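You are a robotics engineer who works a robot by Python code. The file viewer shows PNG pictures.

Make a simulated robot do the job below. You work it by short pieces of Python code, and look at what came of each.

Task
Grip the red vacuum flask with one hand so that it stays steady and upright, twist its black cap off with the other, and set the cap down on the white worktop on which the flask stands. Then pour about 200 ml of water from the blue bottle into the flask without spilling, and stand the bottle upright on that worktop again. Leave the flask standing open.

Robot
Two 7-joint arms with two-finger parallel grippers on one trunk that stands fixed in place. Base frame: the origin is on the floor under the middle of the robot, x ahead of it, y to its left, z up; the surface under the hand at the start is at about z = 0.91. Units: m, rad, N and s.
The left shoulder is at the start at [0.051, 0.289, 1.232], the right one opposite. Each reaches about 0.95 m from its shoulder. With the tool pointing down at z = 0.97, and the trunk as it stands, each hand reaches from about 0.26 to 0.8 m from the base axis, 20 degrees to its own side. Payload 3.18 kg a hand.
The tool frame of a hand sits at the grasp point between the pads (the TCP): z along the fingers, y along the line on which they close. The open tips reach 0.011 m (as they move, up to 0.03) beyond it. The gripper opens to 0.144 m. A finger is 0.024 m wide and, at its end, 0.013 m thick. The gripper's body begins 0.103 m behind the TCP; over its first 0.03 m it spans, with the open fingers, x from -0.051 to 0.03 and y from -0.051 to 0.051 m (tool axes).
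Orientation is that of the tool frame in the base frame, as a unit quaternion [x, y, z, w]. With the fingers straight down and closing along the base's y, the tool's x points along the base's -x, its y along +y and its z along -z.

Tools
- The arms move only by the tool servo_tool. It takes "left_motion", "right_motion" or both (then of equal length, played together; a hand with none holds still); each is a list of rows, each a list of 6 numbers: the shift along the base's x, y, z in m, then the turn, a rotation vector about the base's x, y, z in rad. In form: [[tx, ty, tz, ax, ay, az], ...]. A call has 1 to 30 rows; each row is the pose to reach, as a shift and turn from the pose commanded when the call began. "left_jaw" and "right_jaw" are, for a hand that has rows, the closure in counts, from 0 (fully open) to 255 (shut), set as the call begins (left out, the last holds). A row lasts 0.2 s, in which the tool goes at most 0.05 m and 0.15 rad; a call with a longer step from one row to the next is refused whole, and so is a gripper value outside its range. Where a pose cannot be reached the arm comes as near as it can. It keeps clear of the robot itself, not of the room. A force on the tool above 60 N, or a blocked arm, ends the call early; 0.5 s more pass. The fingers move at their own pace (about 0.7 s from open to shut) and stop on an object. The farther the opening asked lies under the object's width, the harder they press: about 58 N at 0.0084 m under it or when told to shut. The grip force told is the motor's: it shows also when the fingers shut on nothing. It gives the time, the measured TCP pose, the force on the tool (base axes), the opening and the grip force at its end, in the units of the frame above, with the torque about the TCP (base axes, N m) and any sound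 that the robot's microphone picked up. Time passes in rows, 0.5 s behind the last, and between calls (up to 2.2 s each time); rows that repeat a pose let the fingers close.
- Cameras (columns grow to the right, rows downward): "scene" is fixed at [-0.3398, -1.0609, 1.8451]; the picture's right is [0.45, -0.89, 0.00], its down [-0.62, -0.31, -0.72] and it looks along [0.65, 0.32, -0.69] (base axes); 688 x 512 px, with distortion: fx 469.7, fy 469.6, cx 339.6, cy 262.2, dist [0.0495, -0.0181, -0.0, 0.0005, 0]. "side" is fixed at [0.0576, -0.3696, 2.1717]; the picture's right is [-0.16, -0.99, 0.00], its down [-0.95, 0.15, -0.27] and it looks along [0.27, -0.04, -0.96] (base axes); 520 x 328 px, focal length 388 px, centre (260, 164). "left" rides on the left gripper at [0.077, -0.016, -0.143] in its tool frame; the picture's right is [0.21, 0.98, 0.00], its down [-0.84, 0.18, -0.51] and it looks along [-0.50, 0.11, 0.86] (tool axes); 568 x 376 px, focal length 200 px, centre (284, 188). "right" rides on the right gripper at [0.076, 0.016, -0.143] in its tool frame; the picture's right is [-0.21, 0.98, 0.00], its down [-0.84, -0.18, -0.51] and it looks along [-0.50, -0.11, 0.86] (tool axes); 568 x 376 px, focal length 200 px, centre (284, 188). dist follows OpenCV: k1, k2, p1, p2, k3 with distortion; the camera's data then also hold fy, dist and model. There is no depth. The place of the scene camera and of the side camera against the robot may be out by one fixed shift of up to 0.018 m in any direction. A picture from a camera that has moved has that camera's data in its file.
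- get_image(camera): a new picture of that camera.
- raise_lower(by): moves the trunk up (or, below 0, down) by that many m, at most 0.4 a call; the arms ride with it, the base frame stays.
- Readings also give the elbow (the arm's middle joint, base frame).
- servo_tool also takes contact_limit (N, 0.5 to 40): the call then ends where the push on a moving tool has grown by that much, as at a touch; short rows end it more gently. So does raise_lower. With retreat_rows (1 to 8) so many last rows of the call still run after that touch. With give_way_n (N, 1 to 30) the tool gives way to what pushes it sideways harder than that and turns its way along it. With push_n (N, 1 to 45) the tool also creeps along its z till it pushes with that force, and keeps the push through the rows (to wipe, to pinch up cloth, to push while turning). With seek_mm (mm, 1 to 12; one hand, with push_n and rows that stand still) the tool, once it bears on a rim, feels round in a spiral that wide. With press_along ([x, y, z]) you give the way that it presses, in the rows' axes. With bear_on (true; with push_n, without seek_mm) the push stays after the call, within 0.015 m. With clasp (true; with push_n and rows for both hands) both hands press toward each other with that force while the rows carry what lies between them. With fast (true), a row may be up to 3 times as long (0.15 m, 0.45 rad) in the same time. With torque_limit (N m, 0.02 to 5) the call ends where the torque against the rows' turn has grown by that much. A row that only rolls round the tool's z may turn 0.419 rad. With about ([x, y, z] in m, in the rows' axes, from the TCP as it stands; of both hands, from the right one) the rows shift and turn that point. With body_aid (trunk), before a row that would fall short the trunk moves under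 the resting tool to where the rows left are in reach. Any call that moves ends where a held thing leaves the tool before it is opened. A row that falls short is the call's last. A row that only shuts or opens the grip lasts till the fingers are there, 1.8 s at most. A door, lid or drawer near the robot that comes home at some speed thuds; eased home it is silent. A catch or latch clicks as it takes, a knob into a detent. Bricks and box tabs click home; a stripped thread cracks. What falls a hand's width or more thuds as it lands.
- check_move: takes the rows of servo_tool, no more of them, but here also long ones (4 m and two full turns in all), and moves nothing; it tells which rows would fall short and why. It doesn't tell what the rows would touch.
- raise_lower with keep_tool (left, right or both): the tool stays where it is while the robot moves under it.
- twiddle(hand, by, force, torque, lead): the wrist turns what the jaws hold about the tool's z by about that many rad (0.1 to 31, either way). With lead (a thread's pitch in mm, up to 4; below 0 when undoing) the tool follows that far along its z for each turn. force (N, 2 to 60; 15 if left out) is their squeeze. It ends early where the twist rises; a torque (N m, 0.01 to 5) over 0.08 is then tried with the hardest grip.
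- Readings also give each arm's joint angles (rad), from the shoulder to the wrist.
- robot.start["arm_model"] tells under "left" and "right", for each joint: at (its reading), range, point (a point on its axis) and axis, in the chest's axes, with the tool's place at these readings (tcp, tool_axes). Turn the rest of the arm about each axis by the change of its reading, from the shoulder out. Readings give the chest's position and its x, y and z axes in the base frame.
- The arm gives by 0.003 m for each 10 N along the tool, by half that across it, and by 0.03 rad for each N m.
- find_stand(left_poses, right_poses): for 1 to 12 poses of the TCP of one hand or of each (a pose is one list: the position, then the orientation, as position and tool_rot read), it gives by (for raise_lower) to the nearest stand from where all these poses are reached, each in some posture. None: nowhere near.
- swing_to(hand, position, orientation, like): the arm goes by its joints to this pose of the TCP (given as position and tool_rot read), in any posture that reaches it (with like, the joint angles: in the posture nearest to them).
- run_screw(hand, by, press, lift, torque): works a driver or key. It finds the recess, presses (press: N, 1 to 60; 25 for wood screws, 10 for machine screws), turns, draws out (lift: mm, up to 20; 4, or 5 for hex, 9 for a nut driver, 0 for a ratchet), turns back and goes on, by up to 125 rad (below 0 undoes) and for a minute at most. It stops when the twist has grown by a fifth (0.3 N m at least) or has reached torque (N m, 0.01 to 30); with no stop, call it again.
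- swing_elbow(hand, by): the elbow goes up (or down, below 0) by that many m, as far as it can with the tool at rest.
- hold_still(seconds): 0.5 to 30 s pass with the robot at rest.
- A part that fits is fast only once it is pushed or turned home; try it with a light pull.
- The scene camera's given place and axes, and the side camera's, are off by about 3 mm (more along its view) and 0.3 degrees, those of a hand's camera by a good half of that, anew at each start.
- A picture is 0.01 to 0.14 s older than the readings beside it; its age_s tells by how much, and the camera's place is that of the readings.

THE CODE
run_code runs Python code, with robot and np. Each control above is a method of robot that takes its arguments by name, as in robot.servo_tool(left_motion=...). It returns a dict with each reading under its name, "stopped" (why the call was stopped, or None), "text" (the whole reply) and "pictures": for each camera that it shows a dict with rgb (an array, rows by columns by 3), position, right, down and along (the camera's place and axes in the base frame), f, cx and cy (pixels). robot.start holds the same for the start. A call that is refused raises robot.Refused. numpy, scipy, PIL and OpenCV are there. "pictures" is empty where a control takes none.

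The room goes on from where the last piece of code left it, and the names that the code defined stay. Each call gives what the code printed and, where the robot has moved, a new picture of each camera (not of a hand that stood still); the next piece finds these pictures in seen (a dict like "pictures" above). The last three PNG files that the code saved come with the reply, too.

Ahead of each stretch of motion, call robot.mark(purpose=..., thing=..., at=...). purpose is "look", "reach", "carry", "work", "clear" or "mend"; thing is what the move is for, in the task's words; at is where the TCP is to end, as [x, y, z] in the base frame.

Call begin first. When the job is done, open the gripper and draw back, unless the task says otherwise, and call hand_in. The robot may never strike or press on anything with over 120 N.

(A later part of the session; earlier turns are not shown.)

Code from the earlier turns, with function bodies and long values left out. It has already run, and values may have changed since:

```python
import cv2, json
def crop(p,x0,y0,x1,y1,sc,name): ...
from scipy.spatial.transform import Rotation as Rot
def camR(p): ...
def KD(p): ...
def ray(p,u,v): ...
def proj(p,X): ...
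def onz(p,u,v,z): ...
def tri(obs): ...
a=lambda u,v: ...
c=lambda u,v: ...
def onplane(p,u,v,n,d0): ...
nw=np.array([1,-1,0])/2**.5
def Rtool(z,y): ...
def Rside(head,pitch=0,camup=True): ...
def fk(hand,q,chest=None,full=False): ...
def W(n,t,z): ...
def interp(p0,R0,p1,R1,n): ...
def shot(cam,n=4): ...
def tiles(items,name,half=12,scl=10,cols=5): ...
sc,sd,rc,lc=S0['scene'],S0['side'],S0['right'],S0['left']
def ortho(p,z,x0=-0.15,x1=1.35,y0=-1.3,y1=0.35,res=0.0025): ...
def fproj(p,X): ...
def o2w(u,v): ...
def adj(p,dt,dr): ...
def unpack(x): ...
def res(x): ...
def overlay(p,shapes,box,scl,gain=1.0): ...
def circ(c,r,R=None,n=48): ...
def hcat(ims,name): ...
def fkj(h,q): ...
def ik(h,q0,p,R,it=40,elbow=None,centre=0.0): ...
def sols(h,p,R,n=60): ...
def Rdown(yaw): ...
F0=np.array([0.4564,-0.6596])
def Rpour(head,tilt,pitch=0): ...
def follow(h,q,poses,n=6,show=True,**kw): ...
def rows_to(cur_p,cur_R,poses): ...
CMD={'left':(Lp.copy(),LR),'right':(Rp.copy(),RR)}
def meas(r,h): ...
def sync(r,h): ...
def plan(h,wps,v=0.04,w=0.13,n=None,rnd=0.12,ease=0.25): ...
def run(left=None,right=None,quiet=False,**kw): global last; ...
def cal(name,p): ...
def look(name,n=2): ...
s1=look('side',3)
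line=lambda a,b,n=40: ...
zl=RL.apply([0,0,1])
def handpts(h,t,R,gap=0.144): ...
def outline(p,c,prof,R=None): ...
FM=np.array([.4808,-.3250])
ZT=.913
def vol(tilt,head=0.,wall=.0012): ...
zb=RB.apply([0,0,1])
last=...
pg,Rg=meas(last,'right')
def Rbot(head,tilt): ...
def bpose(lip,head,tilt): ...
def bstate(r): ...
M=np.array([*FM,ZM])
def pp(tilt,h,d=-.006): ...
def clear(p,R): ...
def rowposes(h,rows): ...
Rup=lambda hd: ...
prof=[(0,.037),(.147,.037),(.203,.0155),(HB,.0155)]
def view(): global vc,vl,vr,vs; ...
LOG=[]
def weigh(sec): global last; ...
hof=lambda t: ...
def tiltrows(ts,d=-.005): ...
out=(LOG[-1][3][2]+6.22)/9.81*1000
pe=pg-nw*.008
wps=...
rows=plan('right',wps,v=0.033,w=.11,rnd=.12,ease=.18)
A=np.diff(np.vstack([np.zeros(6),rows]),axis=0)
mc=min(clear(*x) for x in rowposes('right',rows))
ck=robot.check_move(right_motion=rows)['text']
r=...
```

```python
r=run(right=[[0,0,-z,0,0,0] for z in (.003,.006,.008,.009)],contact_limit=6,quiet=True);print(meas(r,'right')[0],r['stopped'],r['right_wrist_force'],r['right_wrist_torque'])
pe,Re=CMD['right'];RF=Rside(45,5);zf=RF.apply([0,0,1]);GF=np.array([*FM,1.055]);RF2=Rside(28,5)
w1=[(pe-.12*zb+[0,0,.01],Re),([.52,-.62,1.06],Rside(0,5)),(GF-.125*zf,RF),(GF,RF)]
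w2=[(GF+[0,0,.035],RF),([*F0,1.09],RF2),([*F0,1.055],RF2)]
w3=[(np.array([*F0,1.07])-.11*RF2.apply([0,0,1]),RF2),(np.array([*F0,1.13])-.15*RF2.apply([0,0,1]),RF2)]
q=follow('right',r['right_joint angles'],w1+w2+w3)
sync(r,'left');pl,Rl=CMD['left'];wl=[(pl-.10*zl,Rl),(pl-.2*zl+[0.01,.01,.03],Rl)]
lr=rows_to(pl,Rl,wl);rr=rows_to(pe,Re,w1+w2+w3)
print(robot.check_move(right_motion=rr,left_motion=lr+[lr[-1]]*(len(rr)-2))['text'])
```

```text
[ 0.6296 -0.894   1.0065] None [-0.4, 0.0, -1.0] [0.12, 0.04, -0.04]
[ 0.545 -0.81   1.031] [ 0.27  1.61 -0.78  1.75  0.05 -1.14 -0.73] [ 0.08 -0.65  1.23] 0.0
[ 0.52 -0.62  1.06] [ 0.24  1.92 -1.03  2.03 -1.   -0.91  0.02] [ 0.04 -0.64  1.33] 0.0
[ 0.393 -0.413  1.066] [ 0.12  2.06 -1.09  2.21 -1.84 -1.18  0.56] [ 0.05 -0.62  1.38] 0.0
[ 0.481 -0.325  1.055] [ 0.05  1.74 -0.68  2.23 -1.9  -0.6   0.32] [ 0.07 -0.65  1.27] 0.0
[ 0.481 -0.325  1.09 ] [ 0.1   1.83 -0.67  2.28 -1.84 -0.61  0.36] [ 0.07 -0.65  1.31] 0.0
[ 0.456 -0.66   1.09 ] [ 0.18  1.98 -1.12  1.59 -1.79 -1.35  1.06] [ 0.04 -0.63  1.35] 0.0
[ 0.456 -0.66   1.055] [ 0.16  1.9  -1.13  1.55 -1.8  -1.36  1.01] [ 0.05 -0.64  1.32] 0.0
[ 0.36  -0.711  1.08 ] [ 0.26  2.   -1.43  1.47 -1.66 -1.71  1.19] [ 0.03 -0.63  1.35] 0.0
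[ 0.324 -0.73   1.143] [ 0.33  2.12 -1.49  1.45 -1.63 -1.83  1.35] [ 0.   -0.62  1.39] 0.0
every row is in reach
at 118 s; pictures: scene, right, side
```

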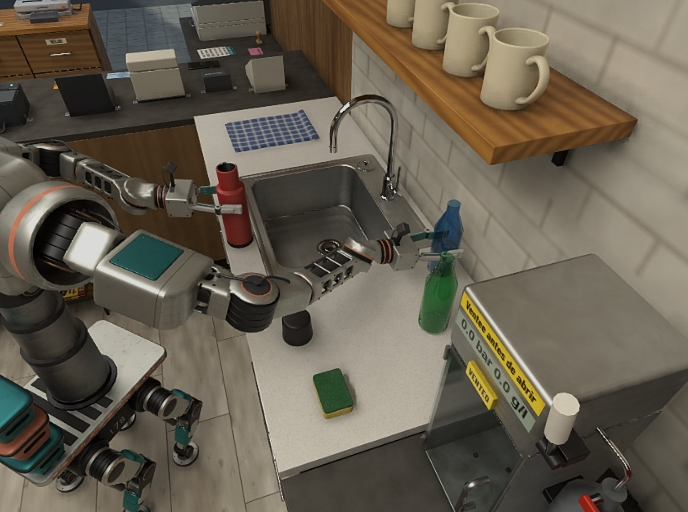

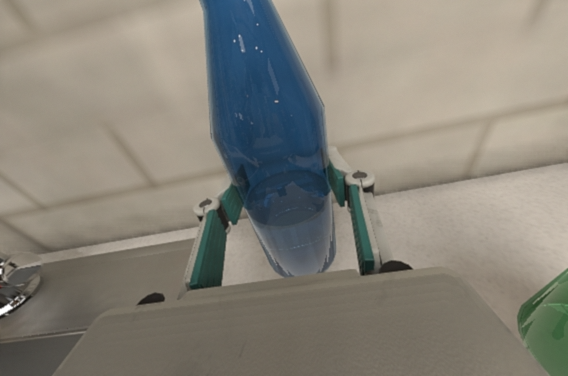

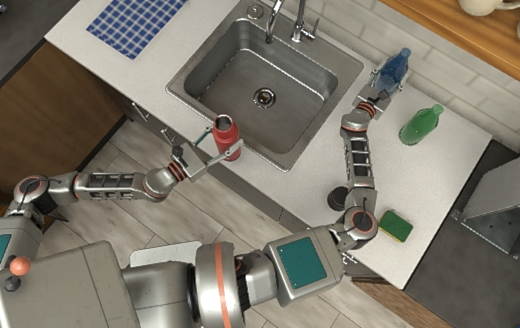

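```python
robot.mark(purpose='clear',thing='blue bottle',at=w1[0][0].tolist())
Z=[[0.]*6]*3
rr=Z+plan('right',[w1[0]],n=8);lr=Z+plan('left',wl,n=8,rnd=.3)
r=run(left=lr,right=rr,left_jaw=30,right_jaw=45,quiet=True);print(r['stopped'],meas(r,'left')[0],meas(r,'right')[0],r['left_finger_gap'],r['right_finger_gap'])
rows=plan('right',[([.515,-.62,1.065],Rside(-2,5)),(GF-.15*zf+[.012,-.012,0],Rside(42,5)),(GF-.10*zf,RF)],v=.038,w=.125,rnd=.15)
ck=robot.check_move(right_motion=rows)['text'];print(len(rows),ck)
print(min(np.linalg.norm(handpts('right',p,R.as_matrix(),.12)[:,:2]-FM,axis=1).min() for p,R in rowposes('right',rows)))
if not r['stopped'] and 'every' in ck:
    robot.mark(purpose='reach',thing='red vacuum flask',at=GF.tolist())
    r=run(right=rows)
    r8=look('right',2);fp=[(0,.0365),(.188,.0365),(.195,.0275),(.251,.0275)]
    hcat([overlay(r8,outline(r8,[*FM,ZT],fp)+[circ(M,.0275),circ([*FM,ZT],.0365)],(190,20,390,280),4,1.3)],'a.png')
```

```text
None [ 0.3917 -0.1398  1.1055] [ 0.5431 -0.8133  1.0308] 0.1266 0.1185
18 every row is in reach
0.11179945441618486
t: 126.2
left_position: [0.3919, -0.14, 1.1057]
left_tool_rot: [0.638, -0.367, 0.587, 0.336]
left_wrist_force: [0.2, -1.2, -0.7]
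left_wrist_torque: [-0.02, -0.01, 0.0]
left_finger_gap: 0.1266
left_grip_force: 0.1
left_joint angles: [1.145, 0.379, -1.593, 2.375, 0.11, -1.117, -1.527]
left_elbow: [0.3666, 0.3914, 1.0876]
right_position: [0.4111, -0.3965, 1.0642]
right_tool_rot: [0.683, 0.281, 0.623, -0.259]
right_wrist_force: [-0.3, 0.1, 0.2]
right_wrist_torque: [-0.04, 0.0, -0.02]
right_finger_gap: 0.1185
right_grip_force: 0.0
right_joint angles: [0.099, 2.014, -1.014, 2.22, -1.84, -1.073, 0.513]
right_elbow: [0.0561, -0.6291, 1.3675]
right joints allow a turn about the tool's z of: [2.443, -3.665]
trunk travel left (down, up): [-0.313, 0.057]
chest position: [0.0318, -0.0, 1.2336]
chest axes: [[1.0, 0.0, -0.0053], [0.0, 1.0, -0.0001], [0.0053, 0.0001, 1.0]]
at 126 s; pictures: scene, right, left, side, a.png
```

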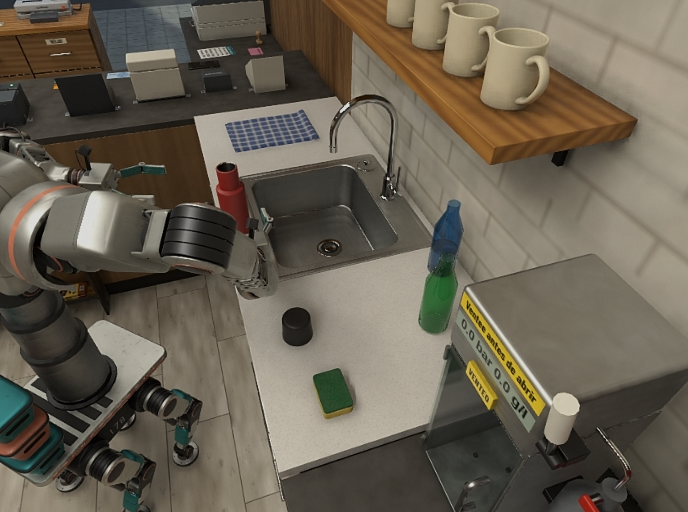

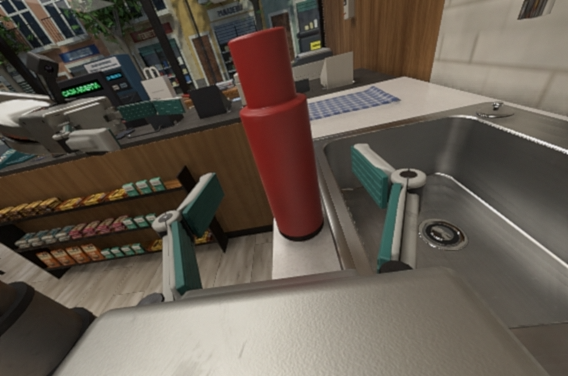

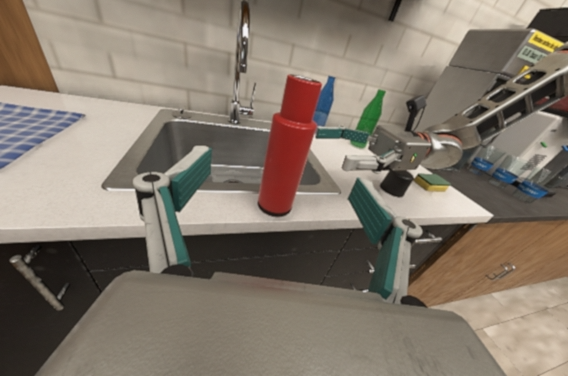

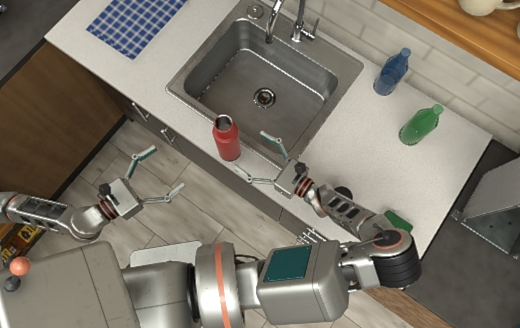

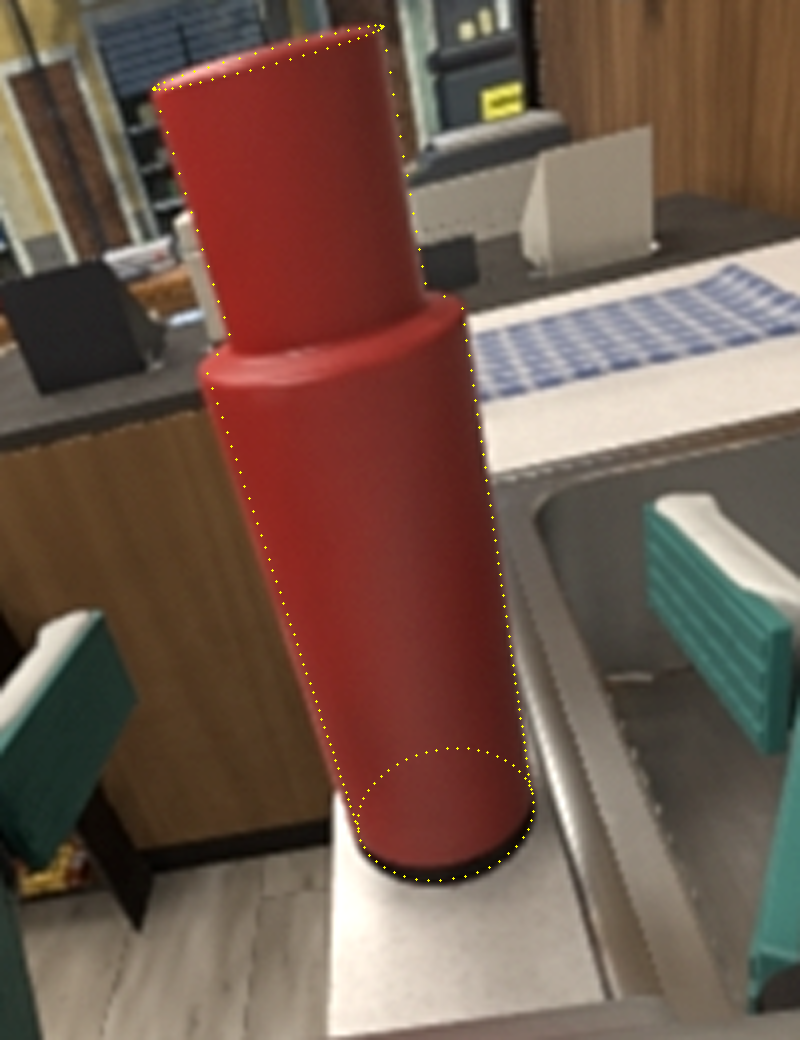

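```python
sync(last,'right');GF=GF+[-.0006,.0006,0]
r=run(right=plan('right',[(GF,RF)],v=.028),quiet=True);print(r['stopped'],meas(r,'right')[0],r['right_wrist_force'])
if not r['stopped']:
    r=run(right=[[0.]*6],right_jaw=138,quiet=True);print(r['right_finger_gap'],r['right_grip_force'],r['right_wrist_force'])
    if r['right_grip_force']>20 and .068<r['right_finger_gap']<.077:
        sync(r,'right');pf,Rf=CMD['right'];Rf2=Rot.from_rotvec([0,0,np.radians(-15)])*Rf
        rows=plan('right',[(pf+[0,0,.035],Rf),([*F0,pf[2]+.035],Rf2),([*F0,pf[2]+.008],Rf2)],v=.028,rnd=.13)
        ck=robot.check_move(right_motion=rows)['text'];print(len(rows),ck)
        if 'every' in ck:
            robot.mark(purpose='carry',thing='red vacuum flask',at=[*map(float,F0),float(pf[2])])
            r=run(right=rows,quiet=True);print(r['stopped'],meas(r,'right')[0],r['right_wrist_force'],r['right_wrist_torque'])
            if not r['stopped']:
                r=run(right=[[0,0,-z,0,0,0] for z in (.003,.006,.008,.009)],contact_limit=8)
```

```text
None [ 0.4808 -0.326   1.055 ] [-0.1, -0.1, -1.2]
0.0724 36.5 [-0.1, 0.1, 0.2]
18 every row is in reach
None [ 0.4548 -0.6569  1.061 ] [-0.4, -0.4, -5.0] [-0.02, 0.0, -0.01]
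t: 134.0
left_position: [0.3916, -0.1397, 1.1061]
left_tool_rot: [0.638, -0.368, 0.587, 0.337]
left_wrist_force: [0.1, 0.8, -0.5]
left_wrist_torque: [0.02, 0.03, 0.02]
left_finger_gap: 0.1266
left_grip_force: 0.2
left_joint angles: [1.145, 0.379, -1.593, 2.375, 0.11, -1.115, -1.527]
left_elbow: [0.3666, 0.3914, 1.0876]
right_position: [0.4545, -0.6582, 1.055]
right_tool_rot: [0.711, 0.193, 0.653, -0.173]
right_wrist_force: [0.6, -0.8, 1.4]
right_wrist_torque: [-0.04, 0.04, -0.03]
right_finger_gap: 0.0724
right_grip_force: 35.9
right_joint angles: [0.164, 1.885, -1.115, 1.517, -1.838, -1.382, 1.051]
right_elbow: [0.0494, -0.6429, 1.3184]
right joints allow a turn about the tool's z of: [1.92, -4.014]
trunk travel left (down, up): [-0.313, 0.057]
chest position: [0.0318, -0.0, 1.2337]
chest axes: [[1.0, 0.0, -0.0053], [0.0, 1.0, -0.0001], [0.0053, 0.0001, 1.0]]
at 134 s; pictures: scene, right, side
```

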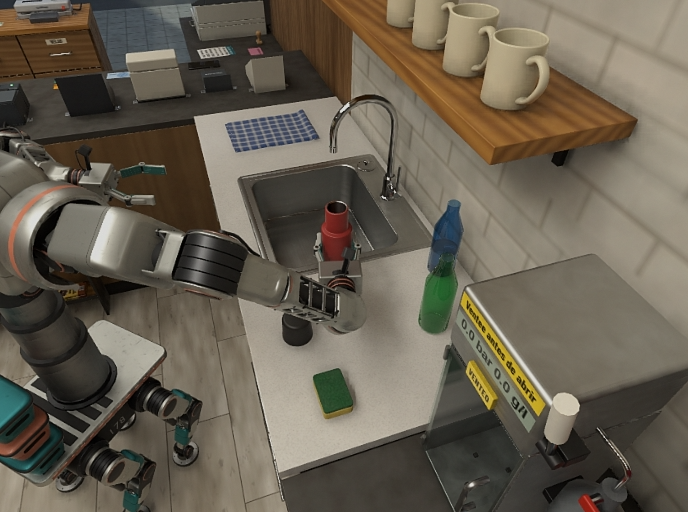

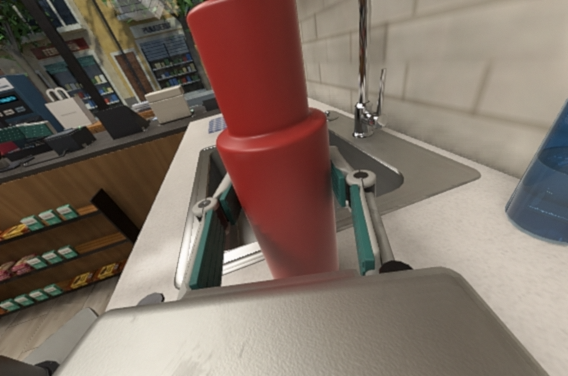

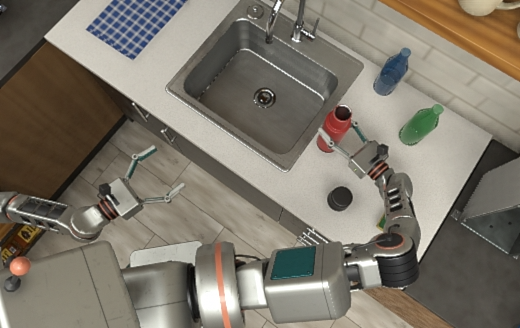

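```python
pe,Re=CMD['right'];ze=Re.apply([0,0,1])
wps=[(pe-.09*ze+[0,0,.02],Re),(pe-.14*ze+[-.01,.02,.09],Re)]
rows=[[0.]*6]*3+plan('right',wps,v=.032,rnd=.3);ck=robot.check_move(right_motion=rows)['text'];print(ck)
robot.mark(purpose='clear',thing='red vacuum flask',at=wps[-1][0].tolist())
if 'every' in ck: r=run(right=rows,right_jaw=0)
vc=look('scene',3);vs=look('side',3);vl=look('left',3)
z=lambda p,b,k:cv2.resize(p['rgb'][b[1]:b[3],b[0]:b[2]],None,fx=k,fy=k,interpolation=cv2.INTER_CUBIC)
hcat([z(sc,(190,140,490,430),2.5),z(vc,(190,140,490,430),2.5)],'a.png')
hcat([z(s1,(160,20,460,250),2.5),z(vs,(160,20,460,250),2.5)],'b.png')
hcat([z(vl,(100,40,500,260),3)],'c.png')
```

```text
every row is in reach
t: 138.6
left_position: [0.3916, -0.1397, 1.1059]
left_tool_rot: [0.638, -0.368, 0.587, 0.337]
left_wrist_force: [0.5, 0.4, 0.3]
left_wrist_torque: [0.03, -0.03, 0.01]
left_finger_gap: 0.1266
left_grip_force: 0.1
left_joint angles: [1.145, 0.379, -1.593, 2.375, 0.11, -1.115, -1.527]
left_elbow: [0.3666, 0.3914, 1.0876]
right_position: [0.3229, -0.706, 1.1571]
right_tool_rot: [0.712, 0.191, 0.653, -0.173]
right_wrist_force: [0.1, 0.6, 0.4]
right_wrist_torque: [-0.02, 0.0, -0.07]
right_finger_gap: 0.1436
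right_grip_force: 0.0
right_joint angles: [0.328, 2.176, -1.475, 1.538, -1.663, -1.819, 1.325]
right_elbow: [-0.0044, -0.6048, 1.4076]
right joints allow a turn about the tool's z of: [1.571, -4.363]
trunk travel left (down, up): [-0.313, 0.057]
chest position: [0.0318, -0.0001, 1.2336]
chest axes: [[1.0, 0.0, -0.0054], [0.0, 1.0, 0.0], [0.0054, 0.0, 1.0]]
at 139 s; pictures: scene, right, side, a.png, b.png, c.png
```

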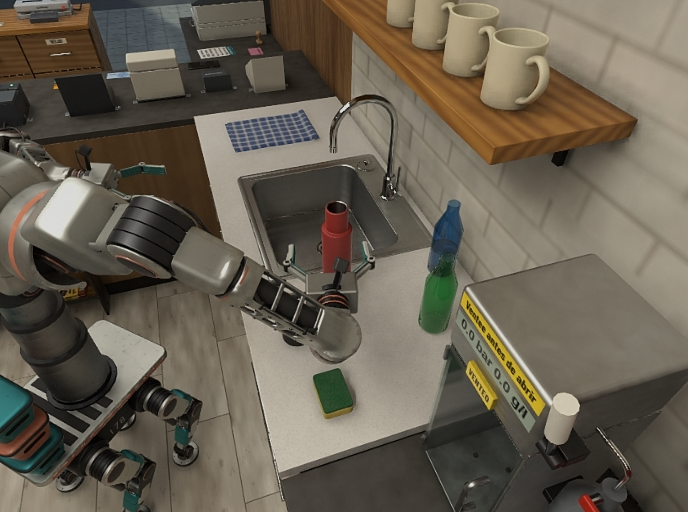

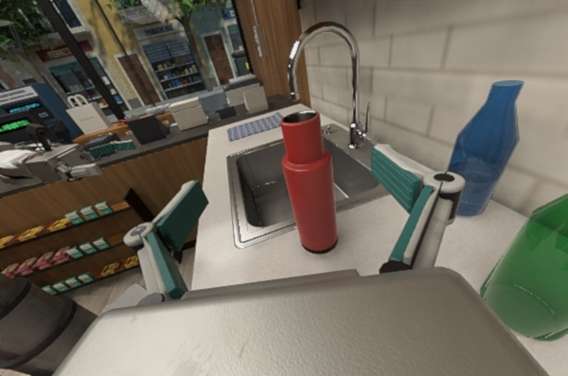

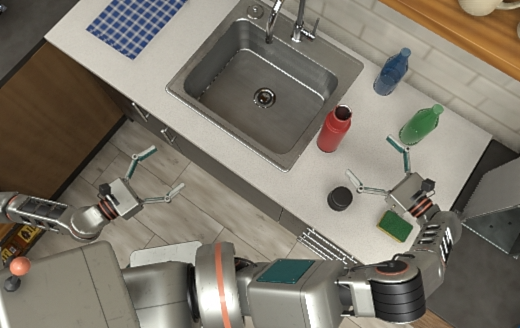

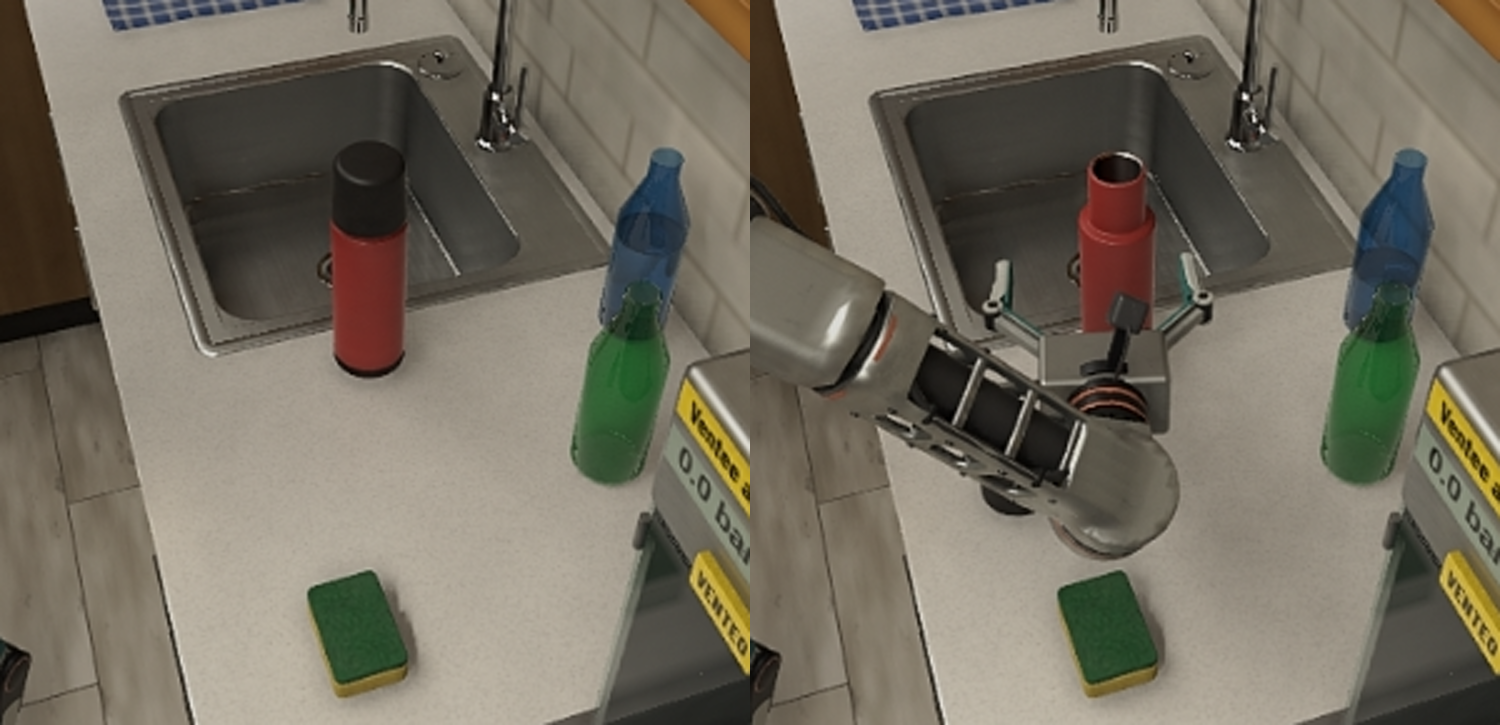

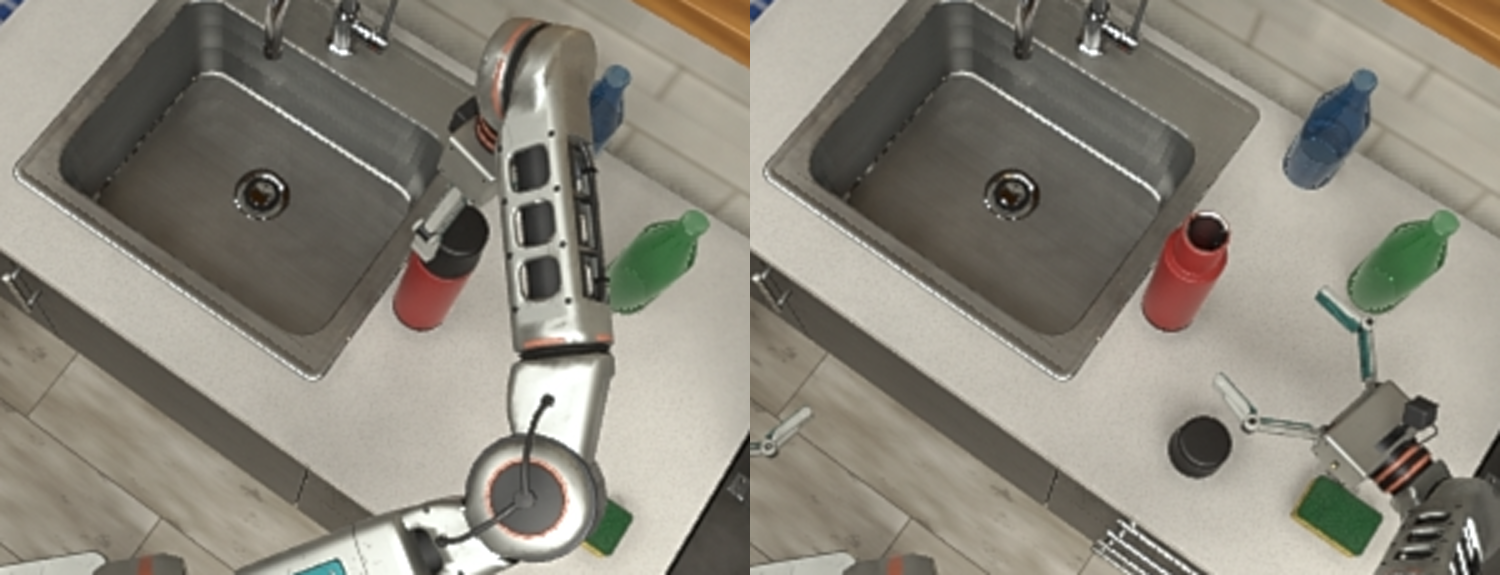

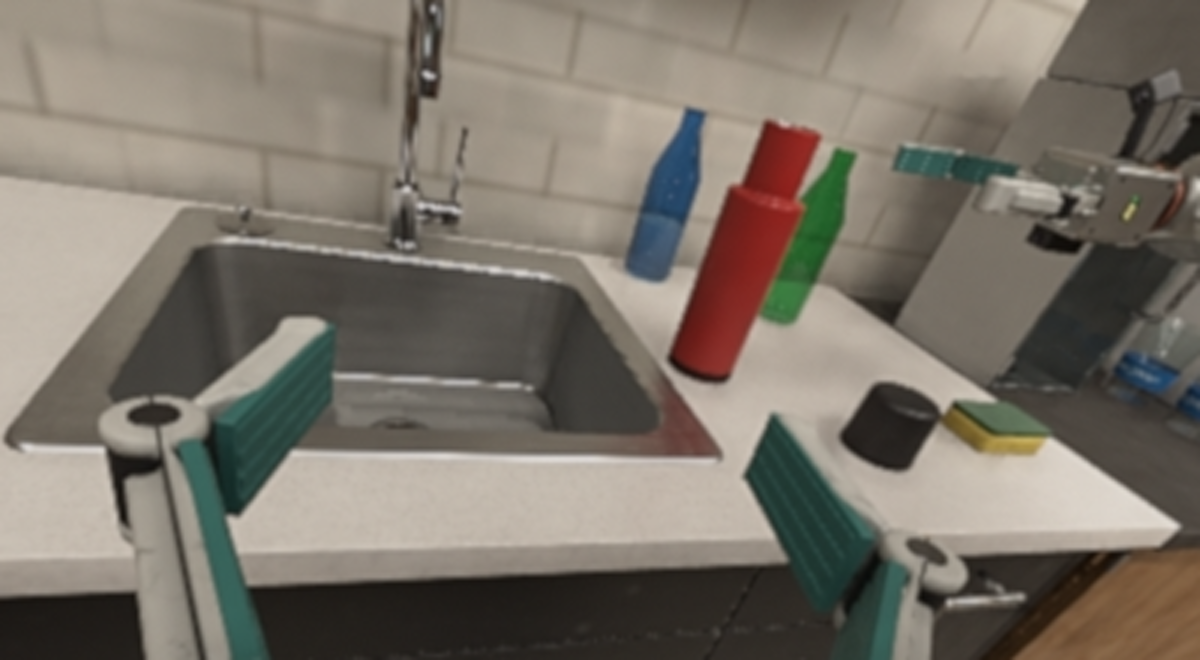

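Request:
hand_in()

```text
Handed in.
```

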